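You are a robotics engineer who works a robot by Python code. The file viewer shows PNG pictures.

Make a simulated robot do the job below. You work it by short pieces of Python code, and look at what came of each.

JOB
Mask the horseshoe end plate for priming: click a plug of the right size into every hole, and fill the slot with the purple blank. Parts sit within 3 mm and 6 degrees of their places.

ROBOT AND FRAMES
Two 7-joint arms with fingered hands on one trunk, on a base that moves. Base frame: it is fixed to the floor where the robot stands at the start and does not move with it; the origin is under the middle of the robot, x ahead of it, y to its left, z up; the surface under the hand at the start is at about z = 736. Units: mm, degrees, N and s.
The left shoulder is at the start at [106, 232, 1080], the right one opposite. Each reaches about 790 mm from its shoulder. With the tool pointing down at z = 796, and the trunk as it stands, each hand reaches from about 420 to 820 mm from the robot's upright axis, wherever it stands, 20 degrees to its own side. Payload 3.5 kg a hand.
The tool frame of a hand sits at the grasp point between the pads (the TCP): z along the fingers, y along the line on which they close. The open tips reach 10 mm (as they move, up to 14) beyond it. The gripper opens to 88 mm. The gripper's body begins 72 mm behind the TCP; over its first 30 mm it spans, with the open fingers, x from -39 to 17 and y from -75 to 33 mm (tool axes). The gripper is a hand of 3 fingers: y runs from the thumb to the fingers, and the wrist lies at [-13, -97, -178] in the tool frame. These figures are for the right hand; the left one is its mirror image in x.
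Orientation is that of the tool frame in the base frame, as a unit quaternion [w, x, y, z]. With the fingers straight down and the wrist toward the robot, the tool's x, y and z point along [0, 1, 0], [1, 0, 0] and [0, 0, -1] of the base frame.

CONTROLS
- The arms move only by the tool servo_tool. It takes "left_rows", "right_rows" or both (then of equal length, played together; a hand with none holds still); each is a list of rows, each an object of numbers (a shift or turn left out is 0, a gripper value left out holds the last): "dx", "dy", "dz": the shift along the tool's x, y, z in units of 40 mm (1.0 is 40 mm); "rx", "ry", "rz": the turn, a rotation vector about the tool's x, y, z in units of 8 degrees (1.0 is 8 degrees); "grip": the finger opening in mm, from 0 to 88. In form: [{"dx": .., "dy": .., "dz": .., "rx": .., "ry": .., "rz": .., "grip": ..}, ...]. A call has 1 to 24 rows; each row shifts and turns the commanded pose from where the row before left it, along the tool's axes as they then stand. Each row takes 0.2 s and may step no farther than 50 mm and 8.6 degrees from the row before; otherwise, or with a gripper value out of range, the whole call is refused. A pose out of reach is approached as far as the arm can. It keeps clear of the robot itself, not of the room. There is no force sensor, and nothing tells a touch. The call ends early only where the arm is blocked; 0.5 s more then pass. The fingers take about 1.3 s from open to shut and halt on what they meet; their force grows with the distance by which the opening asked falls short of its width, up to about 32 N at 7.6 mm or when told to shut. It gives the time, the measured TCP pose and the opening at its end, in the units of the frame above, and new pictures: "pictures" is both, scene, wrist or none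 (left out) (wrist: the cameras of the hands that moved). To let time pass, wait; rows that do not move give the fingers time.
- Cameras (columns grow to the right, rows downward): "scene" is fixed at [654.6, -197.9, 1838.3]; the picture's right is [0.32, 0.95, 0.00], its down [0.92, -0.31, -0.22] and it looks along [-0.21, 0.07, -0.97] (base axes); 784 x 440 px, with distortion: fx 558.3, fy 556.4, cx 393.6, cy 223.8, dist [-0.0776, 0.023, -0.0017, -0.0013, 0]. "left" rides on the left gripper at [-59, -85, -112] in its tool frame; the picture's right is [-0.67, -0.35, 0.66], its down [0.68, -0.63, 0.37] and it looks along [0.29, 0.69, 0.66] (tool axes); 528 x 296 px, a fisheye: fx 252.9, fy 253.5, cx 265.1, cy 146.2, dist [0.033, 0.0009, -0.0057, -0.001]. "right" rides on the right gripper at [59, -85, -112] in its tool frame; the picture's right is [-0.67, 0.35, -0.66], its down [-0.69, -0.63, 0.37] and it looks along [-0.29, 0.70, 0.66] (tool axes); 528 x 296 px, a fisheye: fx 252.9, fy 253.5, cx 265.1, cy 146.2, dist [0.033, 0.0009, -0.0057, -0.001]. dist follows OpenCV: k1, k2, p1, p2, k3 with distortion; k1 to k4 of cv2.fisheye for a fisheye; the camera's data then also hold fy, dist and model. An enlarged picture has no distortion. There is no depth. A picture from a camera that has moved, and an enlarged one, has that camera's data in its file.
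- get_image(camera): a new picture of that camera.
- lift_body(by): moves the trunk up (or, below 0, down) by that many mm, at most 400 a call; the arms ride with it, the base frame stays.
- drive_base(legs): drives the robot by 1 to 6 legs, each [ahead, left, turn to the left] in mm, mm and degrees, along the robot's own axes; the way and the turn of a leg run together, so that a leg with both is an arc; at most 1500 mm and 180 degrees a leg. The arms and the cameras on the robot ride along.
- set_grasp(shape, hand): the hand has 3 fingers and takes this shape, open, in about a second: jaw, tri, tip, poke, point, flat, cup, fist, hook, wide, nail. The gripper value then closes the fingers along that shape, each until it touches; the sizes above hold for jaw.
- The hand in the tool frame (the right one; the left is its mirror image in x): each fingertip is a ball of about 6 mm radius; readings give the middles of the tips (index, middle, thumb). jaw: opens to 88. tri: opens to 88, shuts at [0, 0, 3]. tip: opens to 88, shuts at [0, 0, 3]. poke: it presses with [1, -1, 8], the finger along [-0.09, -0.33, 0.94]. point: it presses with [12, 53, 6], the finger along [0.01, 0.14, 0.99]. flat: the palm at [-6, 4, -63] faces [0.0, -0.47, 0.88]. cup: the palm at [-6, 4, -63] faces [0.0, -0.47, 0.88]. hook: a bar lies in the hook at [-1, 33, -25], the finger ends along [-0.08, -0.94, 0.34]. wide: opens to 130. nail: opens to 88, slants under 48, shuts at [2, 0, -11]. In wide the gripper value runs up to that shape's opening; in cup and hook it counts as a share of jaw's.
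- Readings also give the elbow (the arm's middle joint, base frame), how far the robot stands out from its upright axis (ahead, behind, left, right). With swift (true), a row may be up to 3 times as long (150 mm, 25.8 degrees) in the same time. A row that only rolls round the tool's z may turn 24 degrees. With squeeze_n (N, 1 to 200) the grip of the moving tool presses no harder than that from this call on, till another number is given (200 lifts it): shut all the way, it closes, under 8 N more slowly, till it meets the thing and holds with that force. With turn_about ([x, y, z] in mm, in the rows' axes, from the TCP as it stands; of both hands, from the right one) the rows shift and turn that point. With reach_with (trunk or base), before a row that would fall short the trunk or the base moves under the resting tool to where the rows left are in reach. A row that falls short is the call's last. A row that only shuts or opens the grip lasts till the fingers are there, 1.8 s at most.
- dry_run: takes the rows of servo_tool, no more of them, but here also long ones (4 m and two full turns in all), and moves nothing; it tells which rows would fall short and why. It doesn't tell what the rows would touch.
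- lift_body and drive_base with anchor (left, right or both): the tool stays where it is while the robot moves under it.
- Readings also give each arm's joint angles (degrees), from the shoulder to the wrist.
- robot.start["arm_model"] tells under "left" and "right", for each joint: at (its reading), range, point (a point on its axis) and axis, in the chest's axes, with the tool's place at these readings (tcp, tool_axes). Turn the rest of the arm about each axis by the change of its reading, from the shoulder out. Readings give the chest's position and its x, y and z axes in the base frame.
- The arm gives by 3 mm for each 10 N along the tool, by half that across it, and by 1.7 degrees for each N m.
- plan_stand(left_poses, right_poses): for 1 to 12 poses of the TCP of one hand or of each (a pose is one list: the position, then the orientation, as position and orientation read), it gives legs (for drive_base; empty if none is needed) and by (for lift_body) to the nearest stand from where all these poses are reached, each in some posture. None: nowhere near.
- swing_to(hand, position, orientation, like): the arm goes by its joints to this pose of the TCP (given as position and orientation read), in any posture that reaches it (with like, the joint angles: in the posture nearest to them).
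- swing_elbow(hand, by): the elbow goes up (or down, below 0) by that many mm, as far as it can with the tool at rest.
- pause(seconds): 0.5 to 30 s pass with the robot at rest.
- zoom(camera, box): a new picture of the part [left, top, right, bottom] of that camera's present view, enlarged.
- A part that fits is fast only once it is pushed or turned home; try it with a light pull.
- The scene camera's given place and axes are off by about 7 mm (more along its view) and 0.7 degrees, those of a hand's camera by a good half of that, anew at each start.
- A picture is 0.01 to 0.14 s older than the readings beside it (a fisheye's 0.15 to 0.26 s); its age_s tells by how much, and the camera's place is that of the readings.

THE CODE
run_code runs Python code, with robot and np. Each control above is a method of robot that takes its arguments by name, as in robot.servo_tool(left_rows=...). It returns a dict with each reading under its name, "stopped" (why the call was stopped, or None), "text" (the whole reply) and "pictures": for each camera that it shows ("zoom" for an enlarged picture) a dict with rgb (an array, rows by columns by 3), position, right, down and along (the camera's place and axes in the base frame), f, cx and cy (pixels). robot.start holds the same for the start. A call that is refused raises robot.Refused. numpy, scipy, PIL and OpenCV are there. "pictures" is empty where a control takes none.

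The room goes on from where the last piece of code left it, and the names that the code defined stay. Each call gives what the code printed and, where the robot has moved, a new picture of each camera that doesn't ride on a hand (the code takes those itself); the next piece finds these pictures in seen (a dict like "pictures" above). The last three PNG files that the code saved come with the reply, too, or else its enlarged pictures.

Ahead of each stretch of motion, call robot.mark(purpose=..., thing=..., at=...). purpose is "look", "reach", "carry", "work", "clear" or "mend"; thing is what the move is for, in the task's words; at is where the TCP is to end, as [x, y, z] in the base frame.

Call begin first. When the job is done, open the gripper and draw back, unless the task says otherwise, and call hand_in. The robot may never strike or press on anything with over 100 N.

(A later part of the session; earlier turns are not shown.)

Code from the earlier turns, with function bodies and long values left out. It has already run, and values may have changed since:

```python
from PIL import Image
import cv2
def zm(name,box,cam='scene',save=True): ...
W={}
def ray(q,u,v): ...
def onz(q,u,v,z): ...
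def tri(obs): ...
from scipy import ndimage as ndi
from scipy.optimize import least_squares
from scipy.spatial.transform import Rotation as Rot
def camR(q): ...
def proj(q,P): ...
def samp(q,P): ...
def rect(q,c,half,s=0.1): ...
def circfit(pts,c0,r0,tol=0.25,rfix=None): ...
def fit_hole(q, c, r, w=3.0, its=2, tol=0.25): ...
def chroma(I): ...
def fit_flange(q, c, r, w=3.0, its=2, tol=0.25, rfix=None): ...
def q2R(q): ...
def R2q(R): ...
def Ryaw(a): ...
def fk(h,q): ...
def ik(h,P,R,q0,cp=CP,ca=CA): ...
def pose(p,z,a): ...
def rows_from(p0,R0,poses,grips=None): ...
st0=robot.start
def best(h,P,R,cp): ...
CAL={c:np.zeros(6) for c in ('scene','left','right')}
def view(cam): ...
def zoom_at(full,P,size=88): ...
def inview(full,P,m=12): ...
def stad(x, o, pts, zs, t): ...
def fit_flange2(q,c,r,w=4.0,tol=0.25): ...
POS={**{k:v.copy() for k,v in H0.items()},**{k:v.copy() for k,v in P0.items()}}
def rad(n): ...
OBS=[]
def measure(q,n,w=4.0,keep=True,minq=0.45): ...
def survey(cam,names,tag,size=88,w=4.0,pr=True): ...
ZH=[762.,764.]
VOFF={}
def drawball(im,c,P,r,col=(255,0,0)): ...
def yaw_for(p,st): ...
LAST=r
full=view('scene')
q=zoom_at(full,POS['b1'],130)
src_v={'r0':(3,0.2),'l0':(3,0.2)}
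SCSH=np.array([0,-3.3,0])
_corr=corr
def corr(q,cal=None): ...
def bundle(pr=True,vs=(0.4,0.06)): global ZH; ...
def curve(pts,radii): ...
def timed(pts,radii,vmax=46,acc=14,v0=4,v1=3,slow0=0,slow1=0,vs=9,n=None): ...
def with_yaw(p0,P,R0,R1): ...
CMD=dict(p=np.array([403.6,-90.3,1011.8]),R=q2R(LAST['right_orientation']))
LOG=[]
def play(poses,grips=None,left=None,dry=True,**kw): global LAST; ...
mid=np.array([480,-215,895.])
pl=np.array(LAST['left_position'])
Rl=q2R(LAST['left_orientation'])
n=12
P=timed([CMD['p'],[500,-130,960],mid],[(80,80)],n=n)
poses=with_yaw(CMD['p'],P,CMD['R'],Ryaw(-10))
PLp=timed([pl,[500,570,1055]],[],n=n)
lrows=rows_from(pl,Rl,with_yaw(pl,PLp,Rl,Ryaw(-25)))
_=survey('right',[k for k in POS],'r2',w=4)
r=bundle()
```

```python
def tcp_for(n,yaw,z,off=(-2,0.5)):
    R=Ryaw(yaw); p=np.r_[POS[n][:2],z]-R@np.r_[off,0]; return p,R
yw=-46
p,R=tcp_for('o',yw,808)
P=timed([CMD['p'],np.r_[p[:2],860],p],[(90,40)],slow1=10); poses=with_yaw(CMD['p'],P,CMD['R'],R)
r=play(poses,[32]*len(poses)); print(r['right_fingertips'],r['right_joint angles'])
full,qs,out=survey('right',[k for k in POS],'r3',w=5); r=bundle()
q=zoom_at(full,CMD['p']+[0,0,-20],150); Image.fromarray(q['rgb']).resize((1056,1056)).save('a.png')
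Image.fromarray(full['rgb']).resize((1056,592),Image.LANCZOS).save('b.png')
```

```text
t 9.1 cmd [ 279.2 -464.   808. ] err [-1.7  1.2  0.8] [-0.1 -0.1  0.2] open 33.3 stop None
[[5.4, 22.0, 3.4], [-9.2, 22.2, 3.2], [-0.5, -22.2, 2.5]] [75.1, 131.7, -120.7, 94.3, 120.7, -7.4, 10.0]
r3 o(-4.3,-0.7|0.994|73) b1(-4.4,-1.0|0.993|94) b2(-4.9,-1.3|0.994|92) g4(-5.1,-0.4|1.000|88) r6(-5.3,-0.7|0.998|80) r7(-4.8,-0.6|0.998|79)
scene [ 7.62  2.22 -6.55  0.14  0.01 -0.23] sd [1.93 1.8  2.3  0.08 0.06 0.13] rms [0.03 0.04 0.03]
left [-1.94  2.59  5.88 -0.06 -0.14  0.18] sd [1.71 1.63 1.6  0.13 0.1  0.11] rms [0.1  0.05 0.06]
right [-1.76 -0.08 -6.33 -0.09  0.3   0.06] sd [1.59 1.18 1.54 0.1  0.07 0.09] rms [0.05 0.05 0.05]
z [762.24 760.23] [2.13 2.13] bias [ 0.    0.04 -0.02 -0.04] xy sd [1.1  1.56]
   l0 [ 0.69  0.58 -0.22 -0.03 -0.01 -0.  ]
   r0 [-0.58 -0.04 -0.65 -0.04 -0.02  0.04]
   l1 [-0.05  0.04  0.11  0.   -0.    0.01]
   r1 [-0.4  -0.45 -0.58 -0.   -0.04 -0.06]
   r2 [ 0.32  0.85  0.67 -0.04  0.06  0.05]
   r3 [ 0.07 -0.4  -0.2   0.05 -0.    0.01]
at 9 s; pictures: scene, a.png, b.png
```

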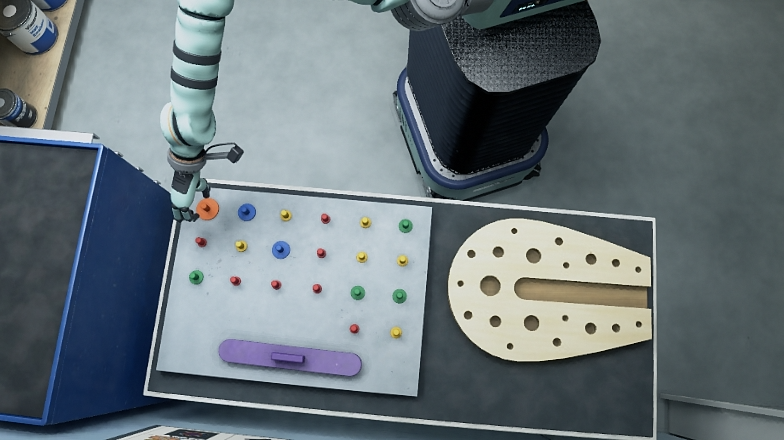

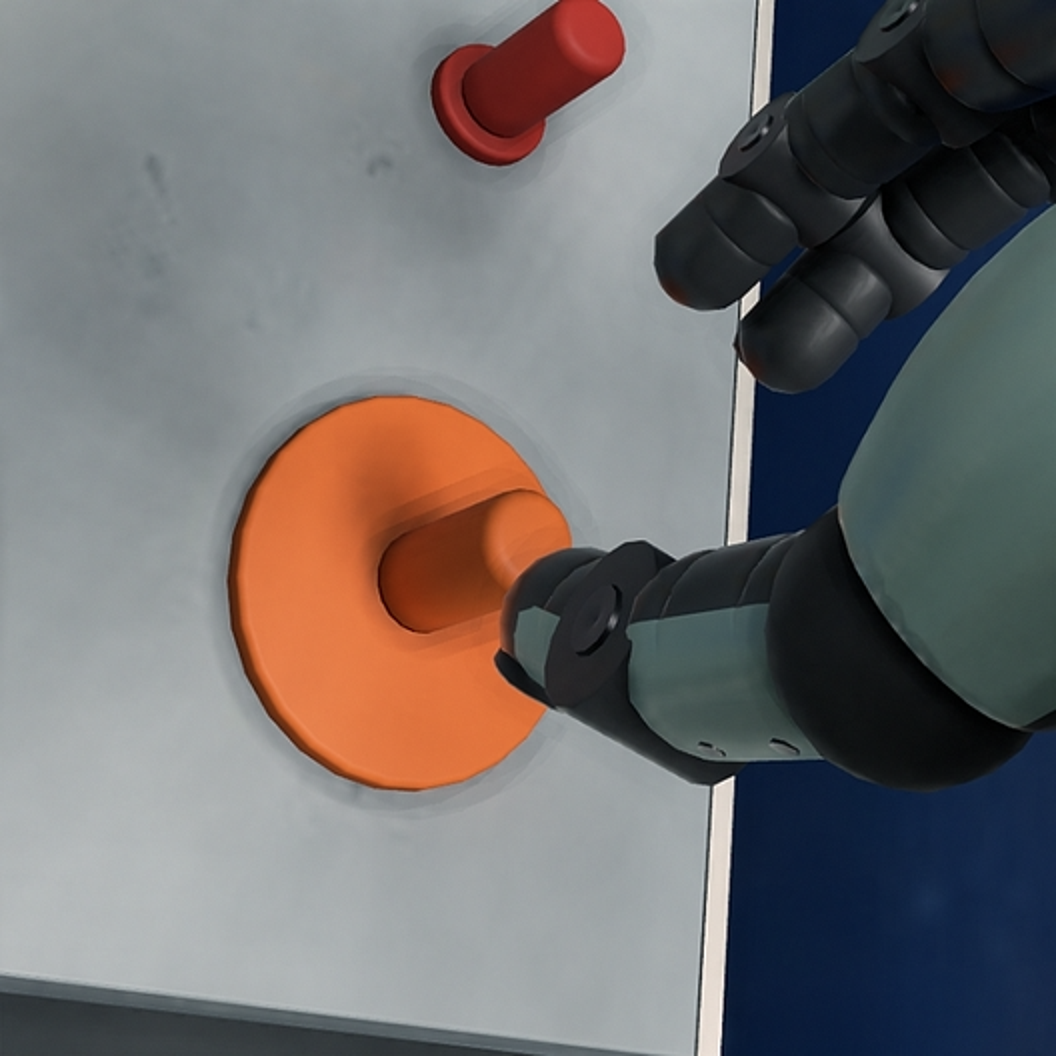

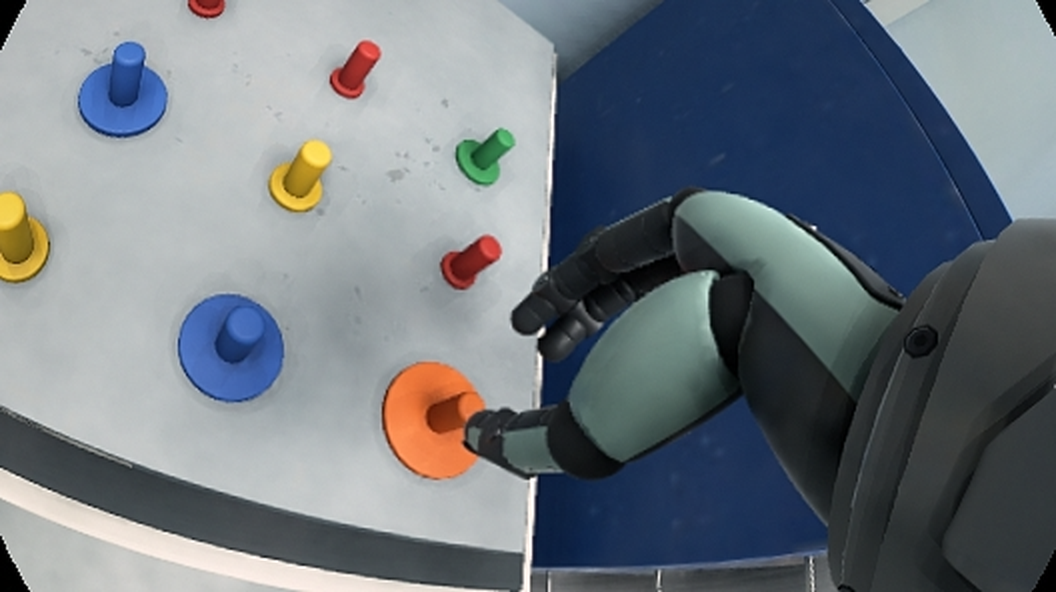

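```python
MR=np.array([[-0.6695,-0.6855,-0.286],[0.348,-0.6295,0.6945],[-0.6555,0.366,0.660]]);U_,_,V_=np.linalg.svd(MR);MR=U_@V_
MP=np.array([59,-85,-112.])
def toolcam(q,cal=None):
    o=dict(q);o['position']=MP.copy();o['right'],o['down'],o['along']=MR.T;return corr(o,cal)
R=q2R(LAST['right_orientation']);print(R.T@(full['position']-np.array(LAST['right_position'])))
tips=np.array(LAST['right_fingertips'])
qa=zoom_at(full,CMD['p']+R@[-2,22,3],50);qb=zoom_at(full,CMD['p']+R@[0,-22,3],50)
ims=[]
for q in (qa,qb):
    im=np.clip(255*(q['rgb']/255.)**0.6,0,255).astype(np.uint8)
    for t in tips: drawball(im,toolcam(q),t,5.3); drawball(im,toolcam(q,np.zeros(6)),t,5.3,(0,255,0))
    ims.append(cv2.resize(im,(792,792)))
Image.fromarray(np.hstack(ims)).save('a.png')
print(qa['f'],qb['f'])
```

```text
[  58.8  -85.6 -113.1]
1969.7 1969.7
at 9 s; pictures: a.png
```

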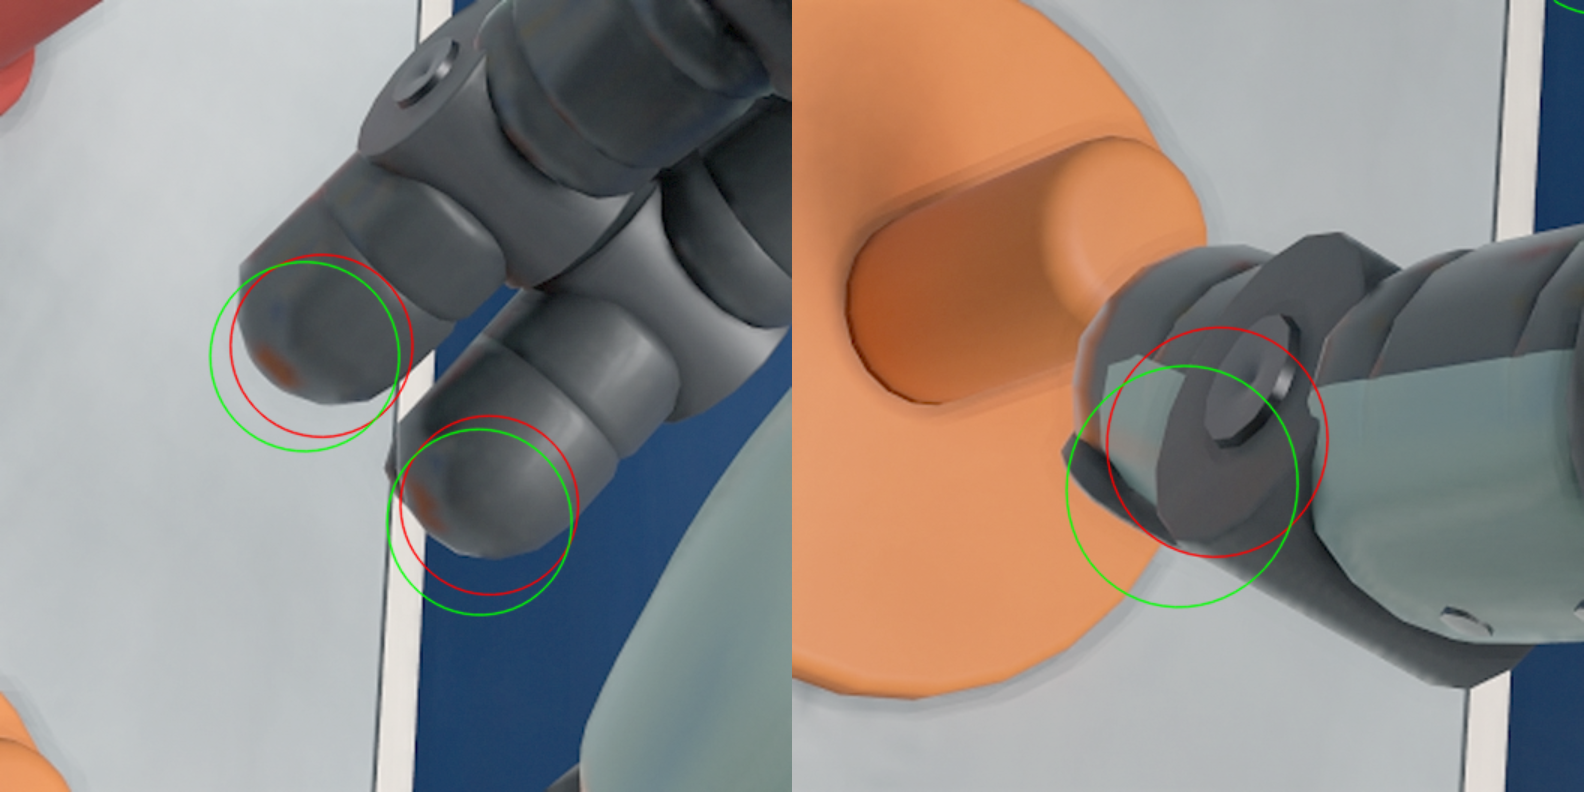

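```python
def camdir(q,u,v):
    d=np.array([(u-q['cx'])/q['f'],(v-q['cy'])/q['f'],1]);return d/np.linalg.norm(d)
TIPOBS=[(tips[0],camdir(qa,330/1.5,315/1.5)),(tips[1],camdir(qa,492/1.5,470/1.5)),(tips[2],camdir(qb,403/1.5,370/1.5))]
def tipres(cal):
    out=[]
    for t,d in TIPOBS:
        C=Rot.from_rotvec(np.radians(cal[3:])).inv().apply(MR.T@(t-MP)-cal[:3]); out+=list((C-d*(C@d))[:2])
    return np.array(out)
print(tipres(CAL['right']))
s=least_squares(lambda x:np.r_[tipres(np.r_[x,CAL['right'][3:]]),(x-CAL['right'][:3])/5],np.zeros(3));print(s.x,s.fun)
# where the stem stands in the tool frame, for both estimates
ob=[o for o in OBS if o['view']=='r3' and o['n']=='o'][0]
for cal in (CAL['right'],np.r_[s.x,CAL['right'][3:]]):
    C=ob['dir']*23/ob['ang']; print(MP+MR@(cal[:3]+Rot.from_rotvec(np.radians(cal[3:])).apply(C)))
q=zoom_at(full,POS['b2']+[0,0,12],70); c=corr(q,CAL['right']+VOFF['r3']); im=q['rgb'].copy(); an=np.linspace(0,2*np.pi,60)
def ring(im,c,P,r,col=(255,255,255)):
    an=np.linspace(0,2*np.pi,72);uv=proj(c,P+r*np.c_[np.cos(an),np.sin(an),0*an]);cv2.polylines(im,[np.round(uv*16).astype(np.int32)],True,col,1,cv2.LINE_AA,4)
ring(im,c,POS['b2'],18);ring(im,c,POS['b2']-[0,0,2],18,(255,0,0));ring(im,c,POS['b2'],6);ring(im,c,POS['b2']+[0,0,25],6)
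Image.fromarray(im).resize((1056,1056)).save('a.png')
```

```text
[-0.5  1.7 -0.2  2.   1.1  3.2]
[-1.6  2.1 -7.7] [-0.7 -0.5 -0.4 -0.2  1.1  0.8  0.   0.4 -0.3]
[-2.2 -1.6 49.8]
[-3.4 -3.9 49.7]
at 9 s; pictures: a.png
```

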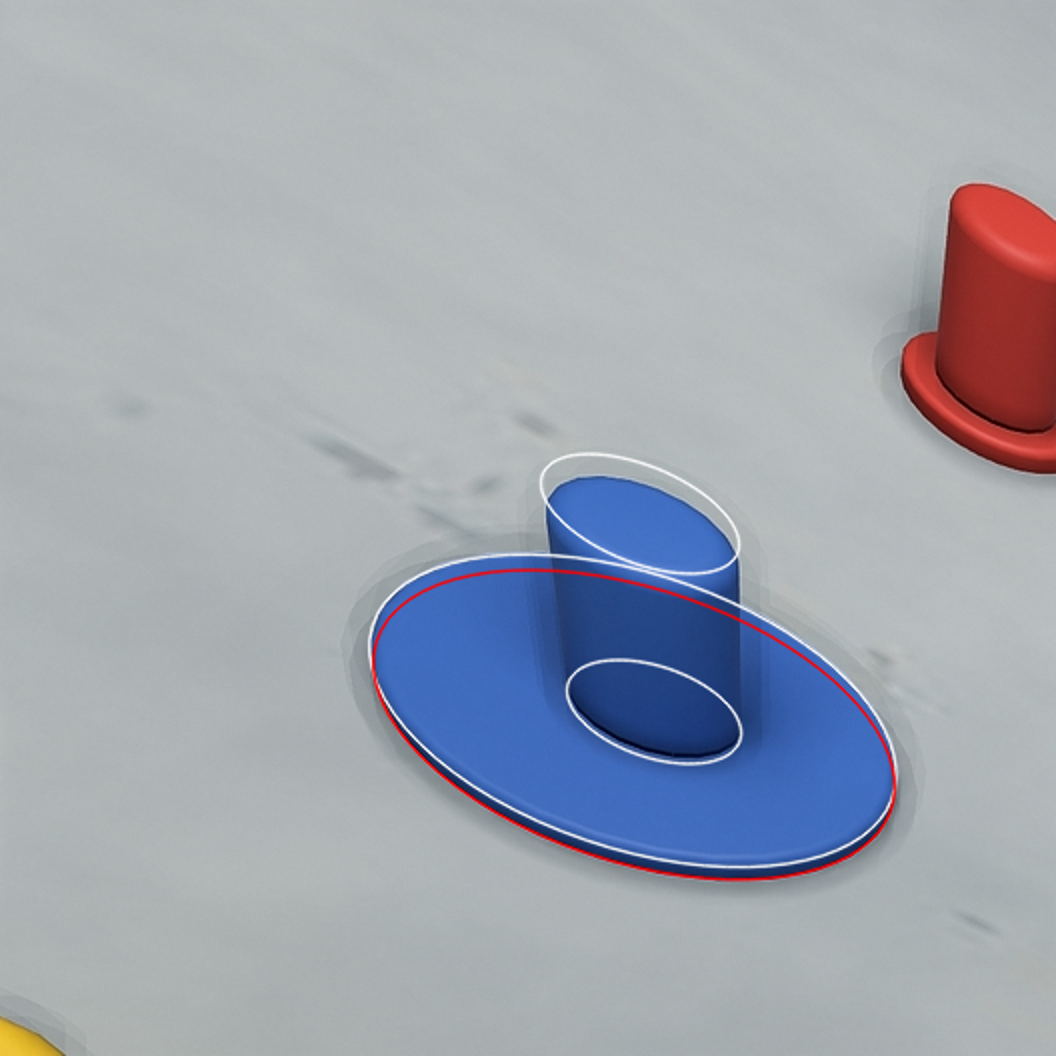

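```python
CAL['right'][:3]=0.4*CAL['right'][:3]+0.6*s.x
R=CMD['R']; p=CMD['p']+R@[-0.9,-3.5,34]
P=timed([CMD['p'],CMD['p']+R@[-0.9,-3.5,14],p],[(8,8)],vmax=10); 
r=play([(x,R) for x in P],np.linspace(31,24,len(P))); print(r['right_fingertips'])
def plug_in_tool(n,guess=(-2,0.5,15.5),full=None,w=4,size=88,save=None):
    full=full or view('right')
    tc=toolcam(full); uv=proj(tc,np.array(guess,float)); l=int(round(uv[0]-size/2)); t=int(round(min(uv[1]-size/2,296-size)))
    q=robot.zoom(camera='right',box=[l,t,l+size,t+size])['pictures']['zoom']; q['cam']='right'
    return q
q=plug_in_tool('o',size=120); Image.fromarray(q['rgb']).resize((1056,1056)).save('a.png')
F=np.diag([1,-1,-1.])   # tool frame turned so that z is up
def upcam(q):
    c=toolcam(q); o=dict(c)
    for k in ('position','right','down','along'): o[k]=F@c[k]
    return o
def flange_tool(q,n,guess=(-2,0.5,15.5),w=4):
    c=upcam(q); f=fit_flange2(c,F@np.array(guess,float),rad(n),w=w)
    if f is None: return None
    X=c['position']+(f[0]-c['position'])*rad(n)/f[1]
    return F@f[0],F@X,f[2]
print(flange_tool(q,'o'))
```

```text
t 10.4 cmd [ 276.1 -462.1  774. ] err [-3.1  0.5  1.6] [-0.1 -0.1  0. ] open 23.3 stop None
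[[4.9, 16.0, 3.4], [-9.0, 18.5, 3.3], [-0.4, -13.2, 2.4]]
(array([-1.6,  1.2, 15.5]), array([-1.2,  0.6, 14.7]), np.float64(0.6166666666666667))
at 10 s; pictures: scene, a.png
```

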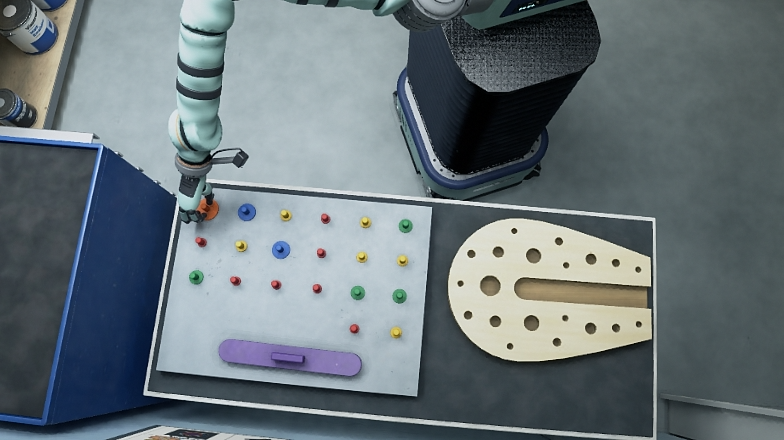

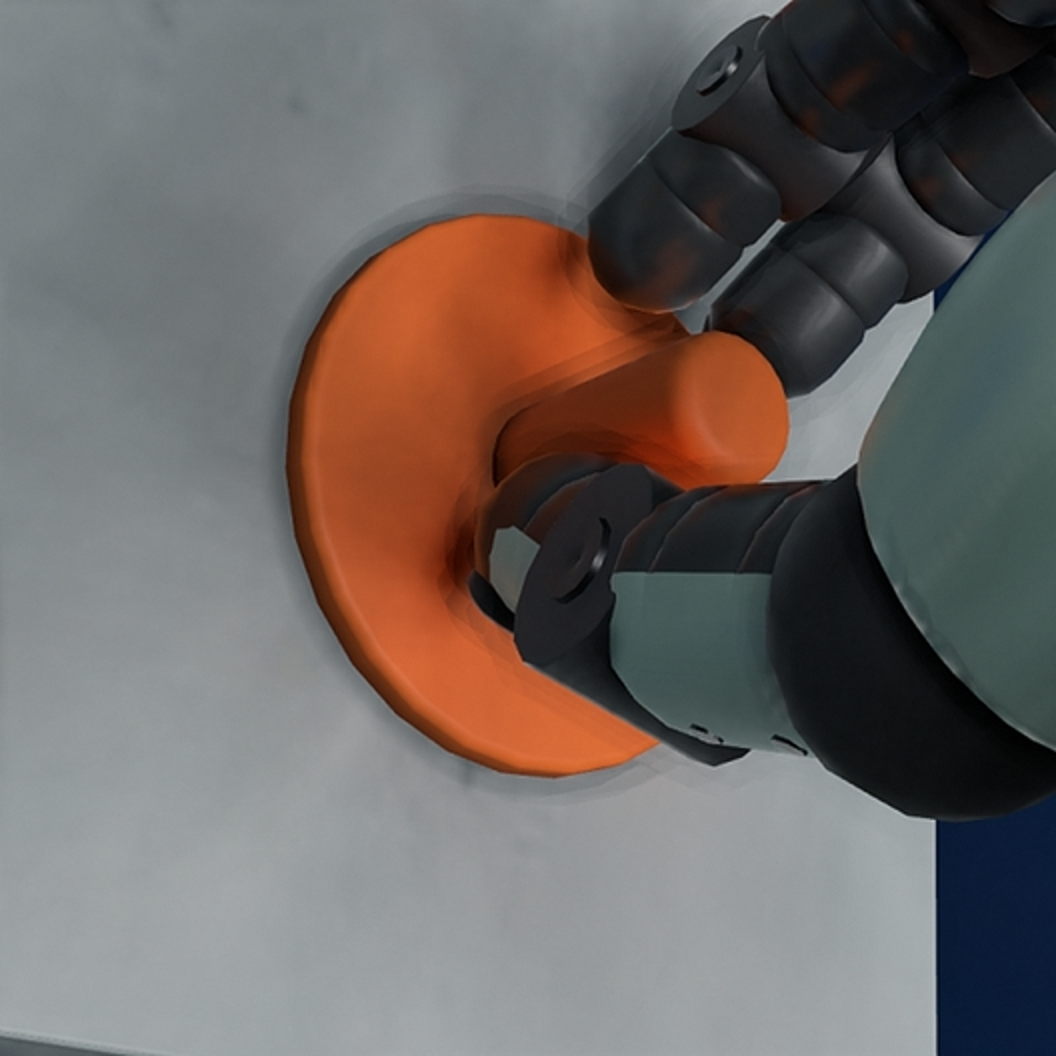

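```python
r=play([(CMD['p'],CMD['R'])],[0],dry=False); print(r['right_fingertips'])
q=plug_in_tool('o',size=120); Image.fromarray(q['rgb']).resize((1056,1056)).save('a.png'); print(flange_tool(q,'o'))
```

```text
t 11.7 cmd [ 276.1 -462.1  774. ] err [-2.4  1.6  2.7] [-0.  0.  0.] open 5.0 stop None
[[6.5, 4.1, 1.7], [-7.4, 8.2, 3.9], [1.2, -5.7, 1.5]]
(array([-2. ,  1. , 15.5]), array([-1.4,  0.2, 14.4]), np.float64(0.575))
at 12 s; pictures: scene, a.png
```

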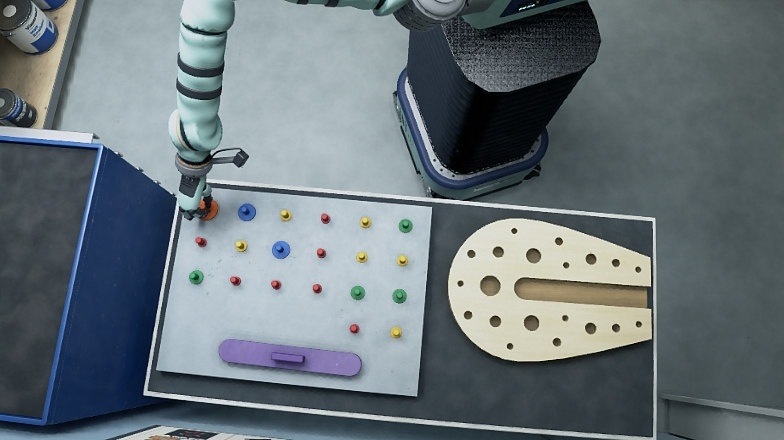

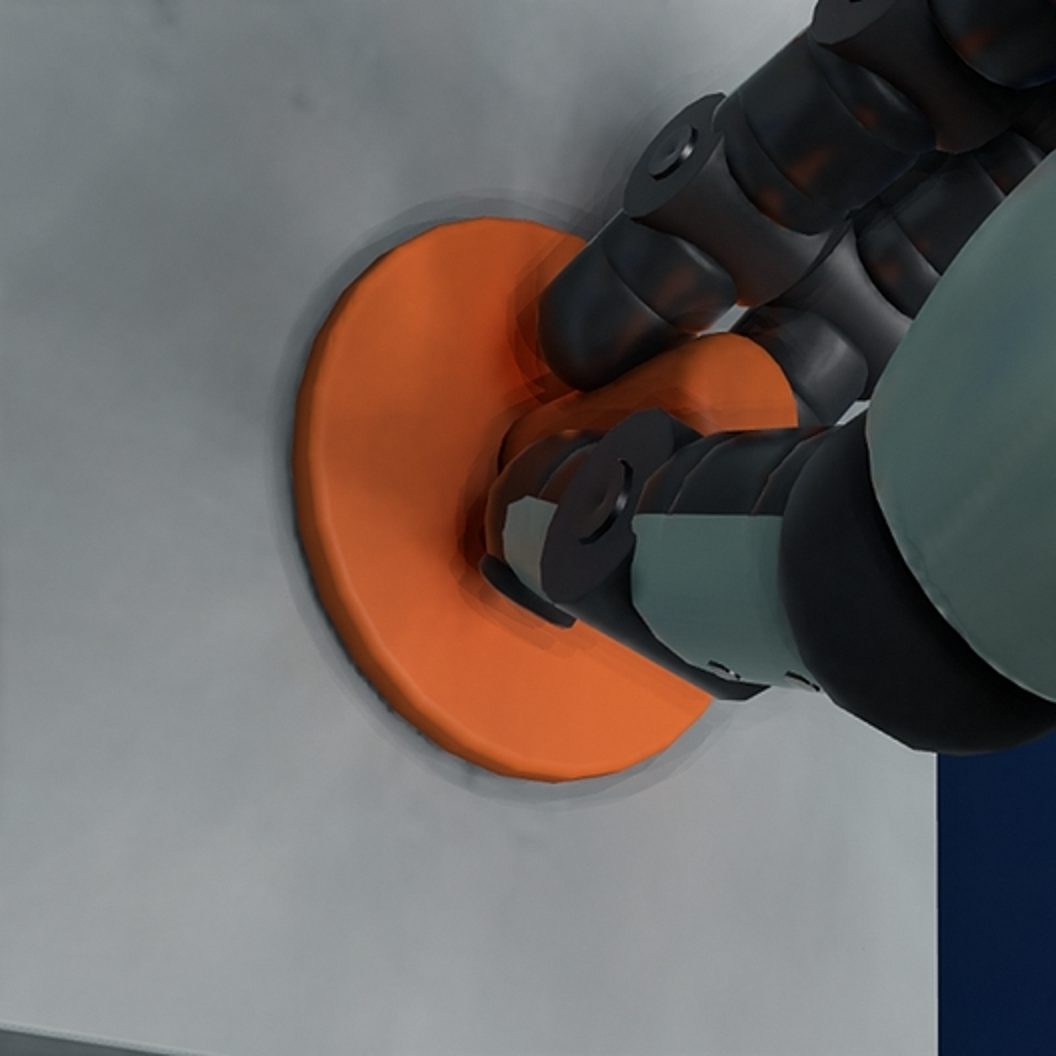

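```python
robot.mark(purpose='carry',thing='orange plug',at=[float(x) for x in (*POS['O'][:2],777)])
P=timed([CMD['p'],CMD['p']+[0,0,45]],[],vmax=16,slow0=18,vs=8)
r=play([(x,CMD['R']) for x in P]); print(r['right_fingertips'])
q=plug_in_tool('o',guess=(-2,0,24),size=130); Image.fromarray(q['rgb']).resize((1056,1056)).save('a.png'); print(flange_tool(q,'o'))
fs=view('scene'); q2=zoom_at(fs,CMD['p']+[0,0,-25],100); Image.fromarray(q2['rgb']).save('b.png')
fl=view('left'); print(inview(fl,CMD['p']),proj(corr(fl),CMD['p'])); Image.fromarray(fl['rgb']).resize((1056,592)).save('c.png')
```

```text
t 13.2 cmd [ 276.1 -462.1  819. ] err [-2.3  1.   1.3] [-0.  0.  0.] open 1.3 stop None
[[4.5, -1.2, 0.3], [-9.5, 9.8, 4.2], [-0.1, -6.2, 2.4]]
(array([-2. ,  3.5, 15.5]), array([-2. ,  3.5, 15.6]), np.float64(0.2833333333333333))
False [ 522.6 -105.9]
at 13 s; pictures: scene, a.png, b.png, c.png
```

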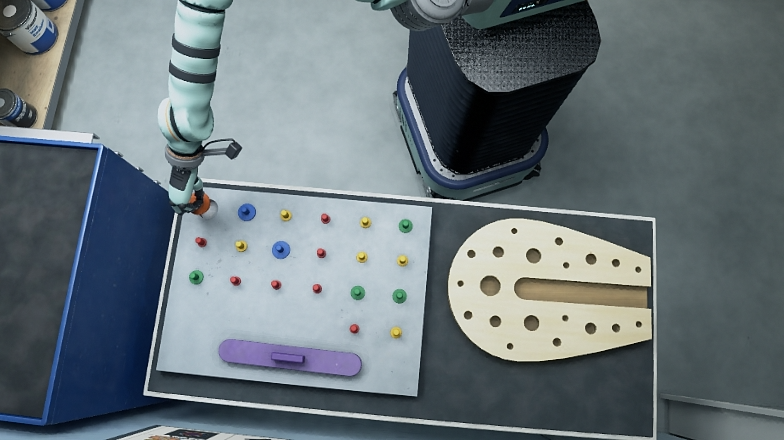

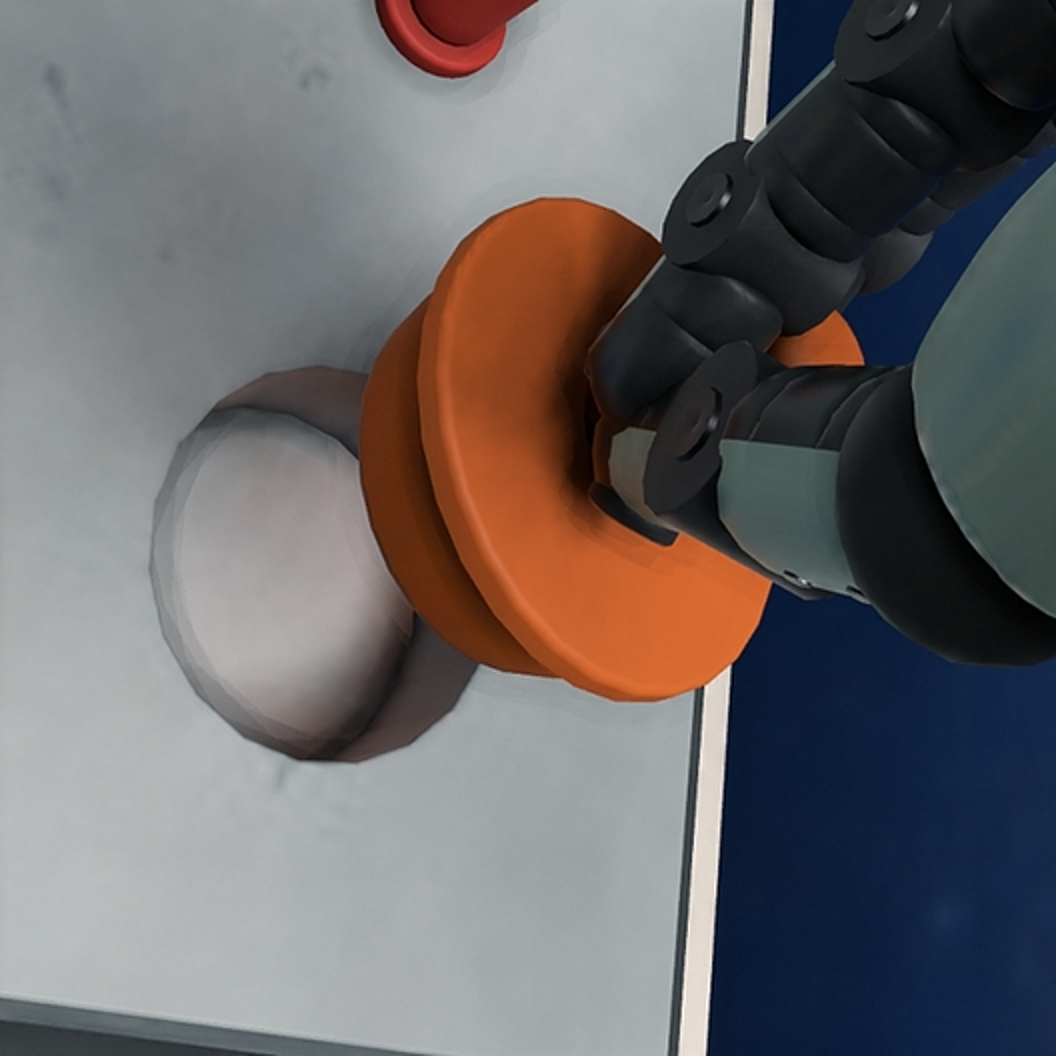

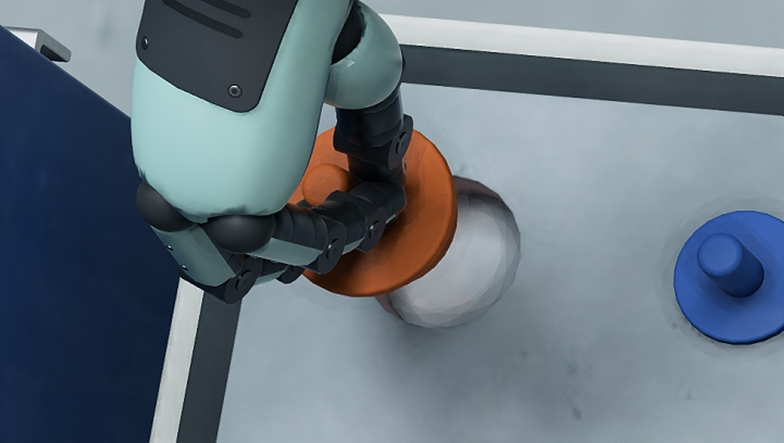

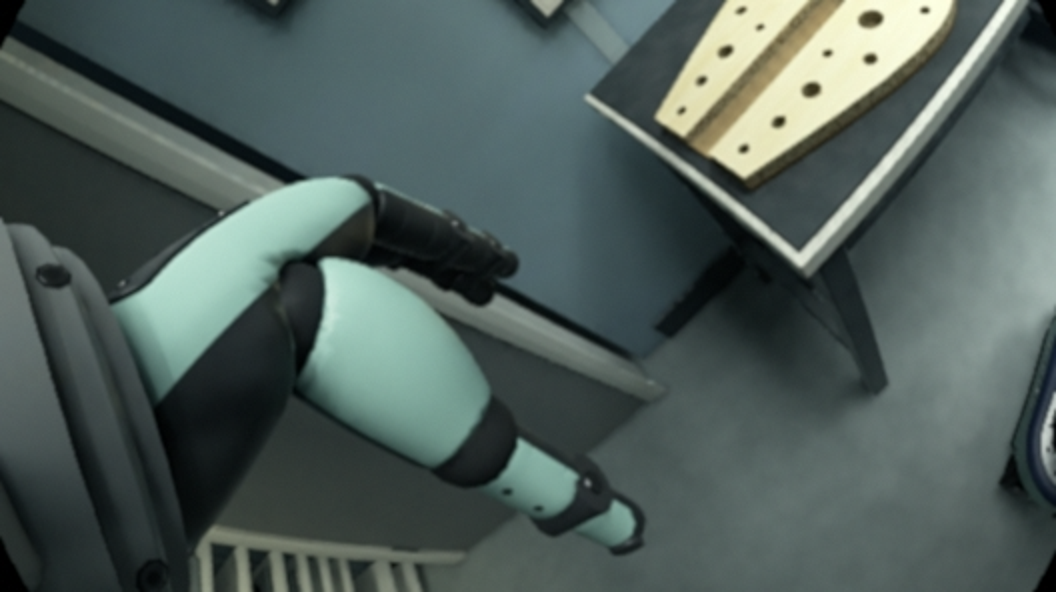

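```python
HUE=dict(o=(11,8),b=(110,12),g=(72,16),y=(24,6),r=(0,8),p=(135,15))
def cmask(rgb,k):
    hsv=cv2.cvtColor(cv2.GaussianBlur(rgb,(0,0),0.7),cv2.COLOR_RGB2HSV).astype(int); h0,dh=HUE[k]
    d=np.abs((hsv[...,0]-h0+90)%180-90); smin=dict(o=140,b=130,g=110,y=150,r=125,p=70)[k]
    return (d<=dh)&(hsv[...,1]>smin)&(hsv[...,2]>28)
def outline(q,k,near=None):
    m=cmask(q['rgb'],k); m=cv2.morphologyEx(m.astype(np.uint8),cv2.MORPH_OPEN,np.ones((3,3),np.uint8))
    cs,_=cv2.findContours(m,cv2.RETR_EXTERNAL,cv2.CHAIN_APPROX_NONE); sm=cv2.GaussianBlur(m.astype(np.float32),(0,0),2.5)
    gy,gx=np.gradient(sm); im=q['rgb'].astype(np.float32); out=[];bgs=[]; Hh,Ww=m.shape
    for c in cs:
        if len(c)<40: continue
        c=c[::3,0].astype(float); n=-np.c_[gx[c[:,1].astype(int),c[:,0].astype(int)],gy[c[:,1].astype(int),c[:,0].astype(int)]]
        n/=np.linalg.norm(n,axis=1)[:,None]+1e-9; ts=np.arange(-4,4.01,0.25)
        Pp=c[:,None]+ts[None,:,None]*n[:,None]
        I=np.stack([ndi.map_coordinates(im[...,j],[Pp[...,1],Pp[...,0]],order=1,mode='nearest') for j in range(3)],-1)
        G=np.linalg.norm(ndi.gaussian_filter1d(I,3,axis=1,order=1,mode='nearest'),axis=-1); kk=G.argmax(1)
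        e=Pp[np.arange(len(c)),kk]; ok=(e[:,0]>4)&(e[:,1]>4)&(e[:,0]<Ww-5)&(e[:,1]<Hh-5)
        out.append(e[ok]);bgs.append(I[ok,-1])
    return np.vstack(out),np.vstack(bgs)
GEO=dict(tf=3.0,L=14.0,cl=0.3,er=1.0,hs=24.0,cb=1.0)
def sdf_plug(X,R0,g):
    # X: points in plug frame (z up, origin flange top)
    rho=np.hypot(X[...,0],X[...,1]);h=X[...,2]
    def cyl(r,h0,h1,e):
        a=rho-(r-e);b=np.abs(h-(h0+h1)/2)-((h1-h0)/2-e)
        return np.minimum(np.maximum(a,b),0)+np.hypot(np.maximum(a,0),np.maximum(b,0))-e
    return np.stack([cyl(R0+3,-g['tf'],0,g['er']),cyl(R0-g['cl'],-g['tf']-g['L'],0,g['cb']),cyl(6,-2,g['hs'],1.5)])
def plug_R(x): return Rot.from_rotvec(np.radians([x[3],x[4],0])).as_matrix()
def sil_res(x,o,D,R0,g,parts=False):
    Rp=plug_R(x); ol=(o-x[:3])@Rp; Dl=D@Rp; t0=-(ol*Dl).sum(-1)
    ts=np.linspace(-32,32,33); T=t0[:,None]+ts
    S=sdf_plug(ol[...,None,:]+T[...,None]*Dl[:,None],R0,g); res=[]
    for j in range(3):
        t=T[np.arange(len(D)),S[j].argmin(1)]
        for w in (2,0.3):
            TT=t[:,None]+np.linspace(-w,w,13); s=sdf_plug(ol[...,None,:]+TT[...,None]*Dl[:,None],R0,g)[j]; t=TT[np.arange(len(D)),s.argmin(1)]
        res.append(s.min(1))
    res=np.array(res)
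    return (res.min(0),res.argmin(0)) if parts else res.min(0)
def rays(c,uv):
    d=np.c_[(uv[:,0]-c['cx'])/c['f'],(uv[:,1]-c['cy'])/c['f'],np.ones(len(uv))]@camR(c).T; return d/np.linalg.norm(d,axis=1)[:,None]
def draw_plug(im,c,x,R0,g,col=(255,255,255)):
    an=np.linspace(0,2*np.pi,72);Rp=plug_R(x)
    for r_,h in ((R0+3,-g['tf']/2),(R0-g['cl'],-g['tf']-g['L']),(6,0),(6,g['hs'])):
        uv=proj(c,x[:3]+np.c_[r_*np.cos(an),r_*np.sin(an),0*an+h]@Rp.T);cv2.polylines(im,[np.round(uv*16).astype(np.int32)],True,col,1,cv2.LINE_AA,4)
uv,bg=outline(q,'o'); c=upcam(q); keep=(bg.sum(1)>200)|(bg[:,2]>bg[:,0]+25); uv=uv[keep]; D=rays(c,uv); o=np.tile(c['position'],(len(D),1))
x=np.array([-3,-3,-14,0,10.,14,0.3])
def gg(x): return {**GEO,'L':x[5],'cl':x[6]}
for fsc in (2,0.5,0.15): x=least_squares(lambda x:np.r_[sil_res(x,o,D,20,gg(x)),(x[6]-0.3)*0.3],x,loss='cauchy',f_scale=fsc,diff_step=None,x_scale=1).x
res=sil_res(x,o,D,20,gg(x)); print(np.round(x,2).tolist(),np.mean(np.abs(res)<0.2),np.median(np.abs(res)))
im=q['rgb'].copy(); draw_plug(im,c,x,20,gg(x))
for p_,e in zip(uv,res): cv2.circle(im,tuple(np.round(p_).astype(int).tolist()),1,(0,255,0) if abs(e)<0.2 else (255,0,255),-1)
Image.fromarray(im).resize((1056,1056)).save('a.png')
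```

```text
[-0.98, -1.99, -13.72, 7.44, -6.27, 12.55, 1.72] 0.8311688311688312 0.05358158447381289
at 13 s; pictures: a.png
```

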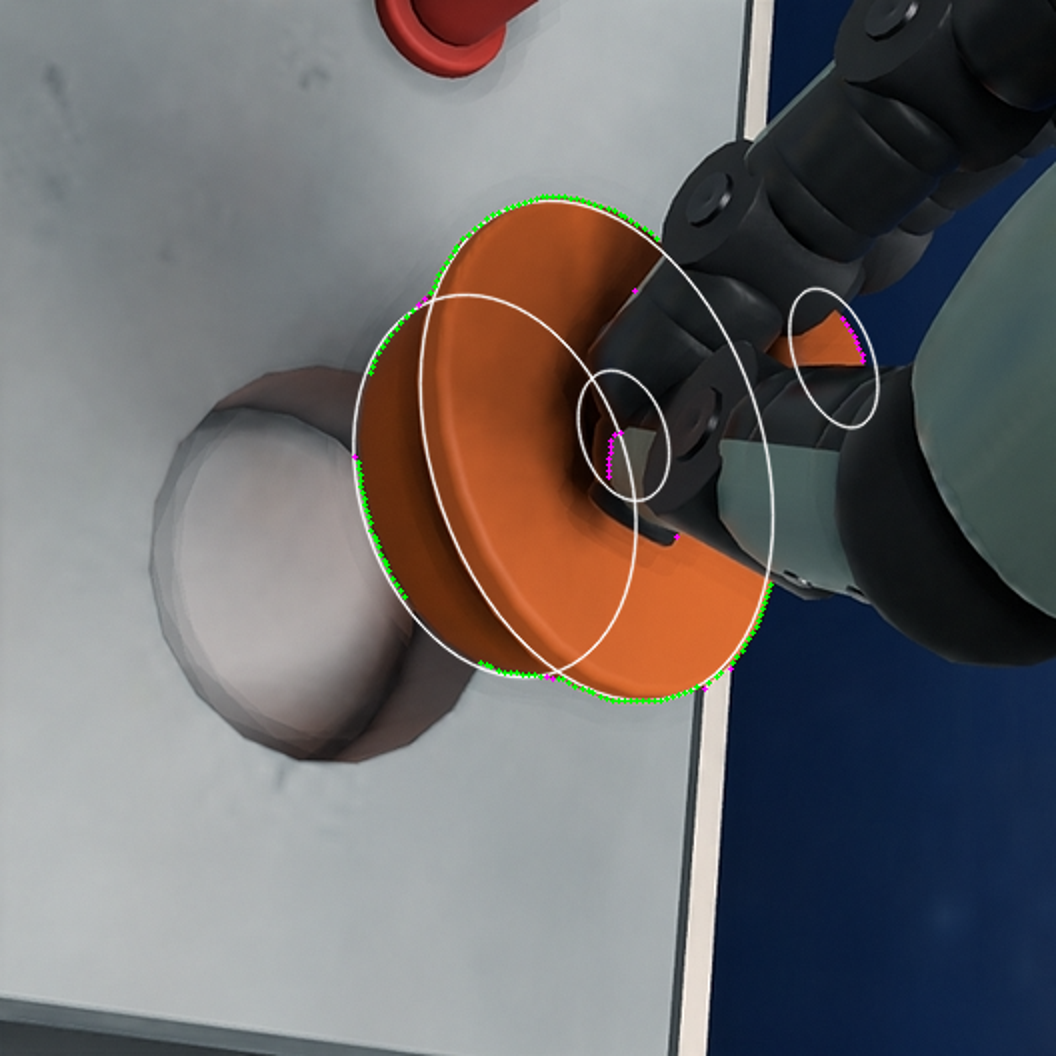

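```python
GEO.update(L=12.5,cl=1.5,hs=23.5)
def axis_tool(x): return F@plug_R(x)[:,2]
def upright(yaw,x):
    a=axis_tool(x); v=np.cross(a,[0,0,-1.]); s_=np.linalg.norm(v)
    return Ryaw(yaw)@Rot.from_rotvec(v/(s_+1e-12)*np.arcsin(s_)).as_matrix()
EOFF=np.array([-2.2,0.8,1.2])   # measured minus tracked command
XP=x[:5].copy()
def hover_pose(h,yaw,x,gap=8):
    R=upright(yaw,x); return POS[h]+[0,0,gap+GEO['L']+GEO['tf']]-R@(F@x[:3])-EOFF,R
p,R=hover_pose('O',0,XP)
P=timed([CMD['p'],np.r_[CMD['p'][:2]+[15,15],852],np.r_[p[:2],852],p],[(30,60),(90,38)],slow1=8); poses=with_yaw(CMD['p'],P,CMD['R'],R);print(len(poses))
r=play(poses); print(r['right_fingertips'],r['right_joint angles'])
full,qs,out=survey('right',[k for k in POS if k[0].isupper()],'r4',w=5); r=bundle()
q=plug_in_tool('o',guess=(-2,0,24),size=130,full=full); Image.fromarray(q['rgb']).resize((1056,1056)).save('a.png')
```

```text
17
t 18.1 cmd [597.4  26.1 797.7] err [-3.1  1.5  1.2] [ 0.   0.  -0.2] open 0.0 stop None
[[2.7, -0.9, 0.5], [-10.3, 2.1, 2.6], [-2.9, -0.4, 0.5]] [84.4, 73.5, -87.3, 119.8, 52.5, -74.8, 106.7]
r4 O(-1.8,0.4|1.043|56) B1(-2.4,0.9|1.000|74) B2(-2.9,0.9|0.994|90) G1(-2.4,0.9|0.999|85) G2(-2.7,1.3|0.980|68) Y2(-2.9,1.0|0.965|54) Y3(-2.4,1.0|1.003|100) Y4(-3.1,0.8|0.991|75) R0(-2.6,1.0|0.995|96) R1(-2.4,0.9|1.000|95) R2(-3.1,1.1|0.989|75) R3(-2.4,0.9|0.998|92) R4(-2.7,0.8|0.993|79)
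scene [ 8.81  2.14 -4.69  0.15 -0.01 -0.37] sd [1.76 1.71 2.02 0.07 0.06 0.1 ] rms [0.03 0.04 0.03]
left [-1.34  4.67  6.88 -0.17 -0.18  0.1 ] sd [1.63 1.25 1.5  0.11 0.1  0.1 ] rms [0.1  0.05 0.06]
right [-3.7   0.57 -5.46  0.03  0.27 -0.03] sd [1.31 1.14 1.43 0.08 0.05 0.07] rms [0.08 0.06 0.11]
z [760.12 758.09] [1.87 1.87] bias [-0.    0.04 -0.01 -0.03] xy sd [0.93 1.25]
   l0 [ 0.72  0.22  0.2  -0.02 -0.02 -0.01]
   r0 [-0.49 -0.39 -0.35 -0.06 -0.03  0.03]
   l1 [-0.04  0.08  0.12 -0.01 -0.01  0.01]
   r1 [-0.53 -0.5  -0.8  -0.02 -0.07 -0.07]
   r2 [ 0.08  0.7   0.54 -0.05  0.04  0.06]
   r3 [ 0.04 -0.42 -0.09  0.04 -0.01  0.01]
   r4 [ 0.36  0.24  0.25  0.04  0.06 -0.  ]
at 18 s; pictures: scene, a.png
```

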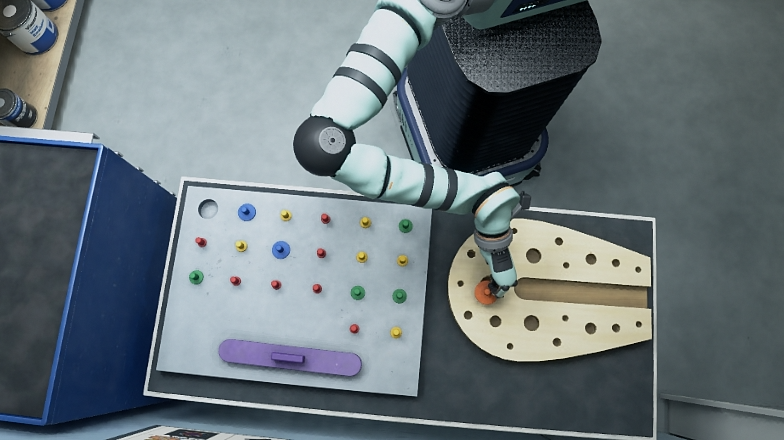

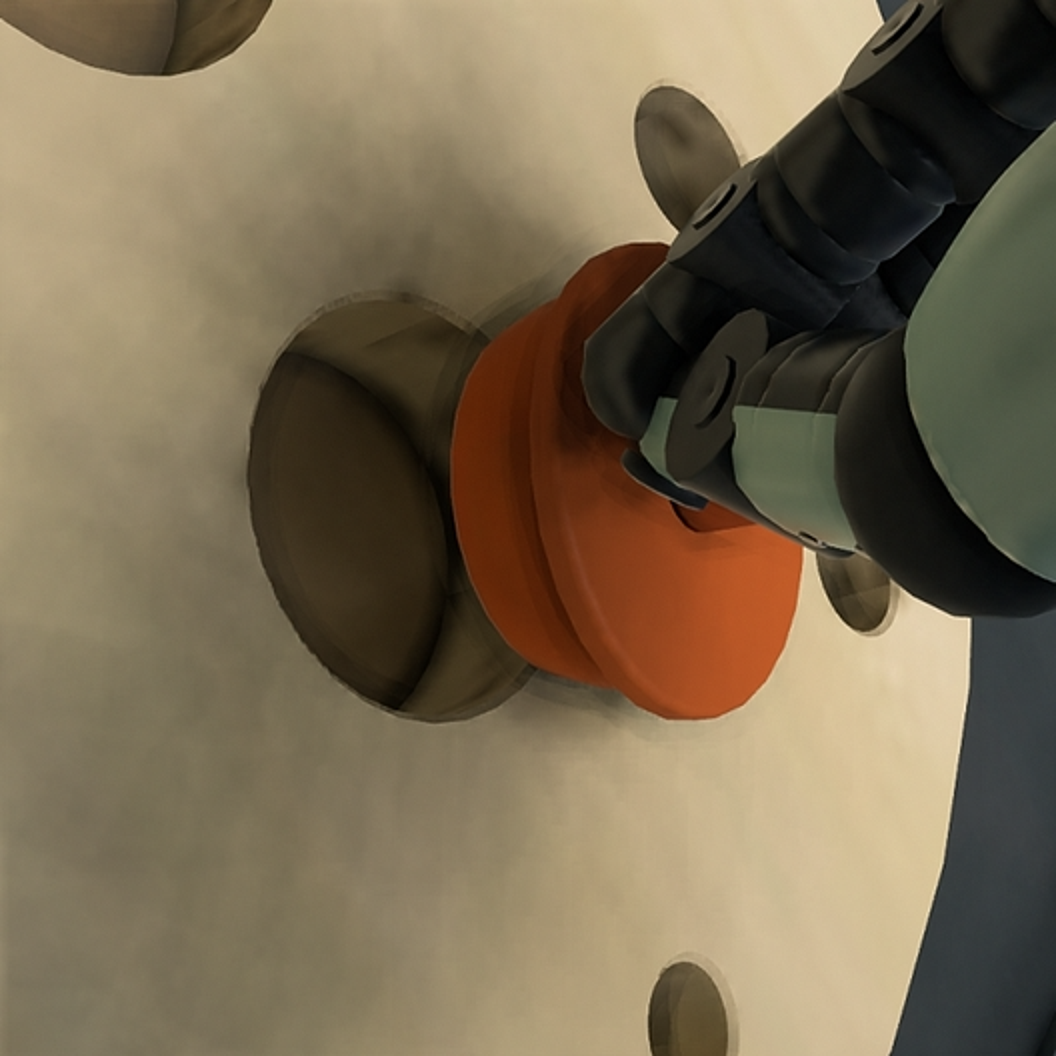

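```python
OBS[:]=[o for o in OBS if not(o['view']=='r4' and o['n'] in('O','Y2','G2'))]; r=bundle(pr=False)
fs=view('scene'); q2=zoom_at(fs,POS['O']+[0,-10,10],80); Image.fromarray(q2['rgb']).resize((1176,664)).save('b.png')
full=view('right'); q=plug_in_tool('o',guess=(-8,0,20),size=130,full=full)
c1=corr(q,CAL['right']+VOFF['r4']); c2=corr(q2)
uv1,bg=outline(q,'o'); uv1=uv1[bg.sum(1)>130]; uv2,bg=outline(q2,'o'); uv2=uv2[(bg.sum(1)>200)&(bg[:,0]>bg[:,2])]
D=np.vstack([rays(c1,uv1),rays(c2,uv2)]); o=np.vstack([np.tile(c1['position'],(len(uv1),1)),np.tile(c2['position'],(len(uv2),1))])
x=np.r_[POS['O']+[5,-12,15],0,0,12.5,1.5]
for fsc in (3,0.7,0.15): x=least_squares(lambda x:np.r_[sil_res(x,o,D,20,gg(x)),(x[6]-1)*0.3],x,loss='cauchy',f_scale=fsc,x_scale=1).x
res=sil_res(x,o,D,20,gg(x)); print(np.round(x-np.r_[POS['O'],0,0,0,0],2).tolist(),np.mean(np.abs(res)<0.2),np.median(np.abs(res)))
for nm,qq,c,uv,rs in (('a',q,c1,uv1,res[:len(uv1)]),('c',q2,c2,uv2,res[len(uv1):])):
    im=qq['rgb'].copy(); draw_plug(im,c,x,20,gg(x)); ring(im,c,POS['O'],20,(0,255,255))
    for p_,e in zip(uv,rs): cv2.circle(im,tuple(np.round(p_).astype(int).tolist()),1,(0,255,0) if abs(e)<0.2 else (255,0,255),-1)
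    Image.fromarray(cv2.resize(im,None,fx=1.6,fy=1.6)).save(nm+'.png')
print(POS['O'],LAST['right_position'])
```

```text
[10.63, -14.1, 17.22, 1.69, -1.29, 29.67, 5.32] 0.44052863436123346 0.3342532152072679
[598.4  26.1 760.1] [594.3, 27.6, 798.9]
at 18 s; pictures: b.png, a.png, c.png
```

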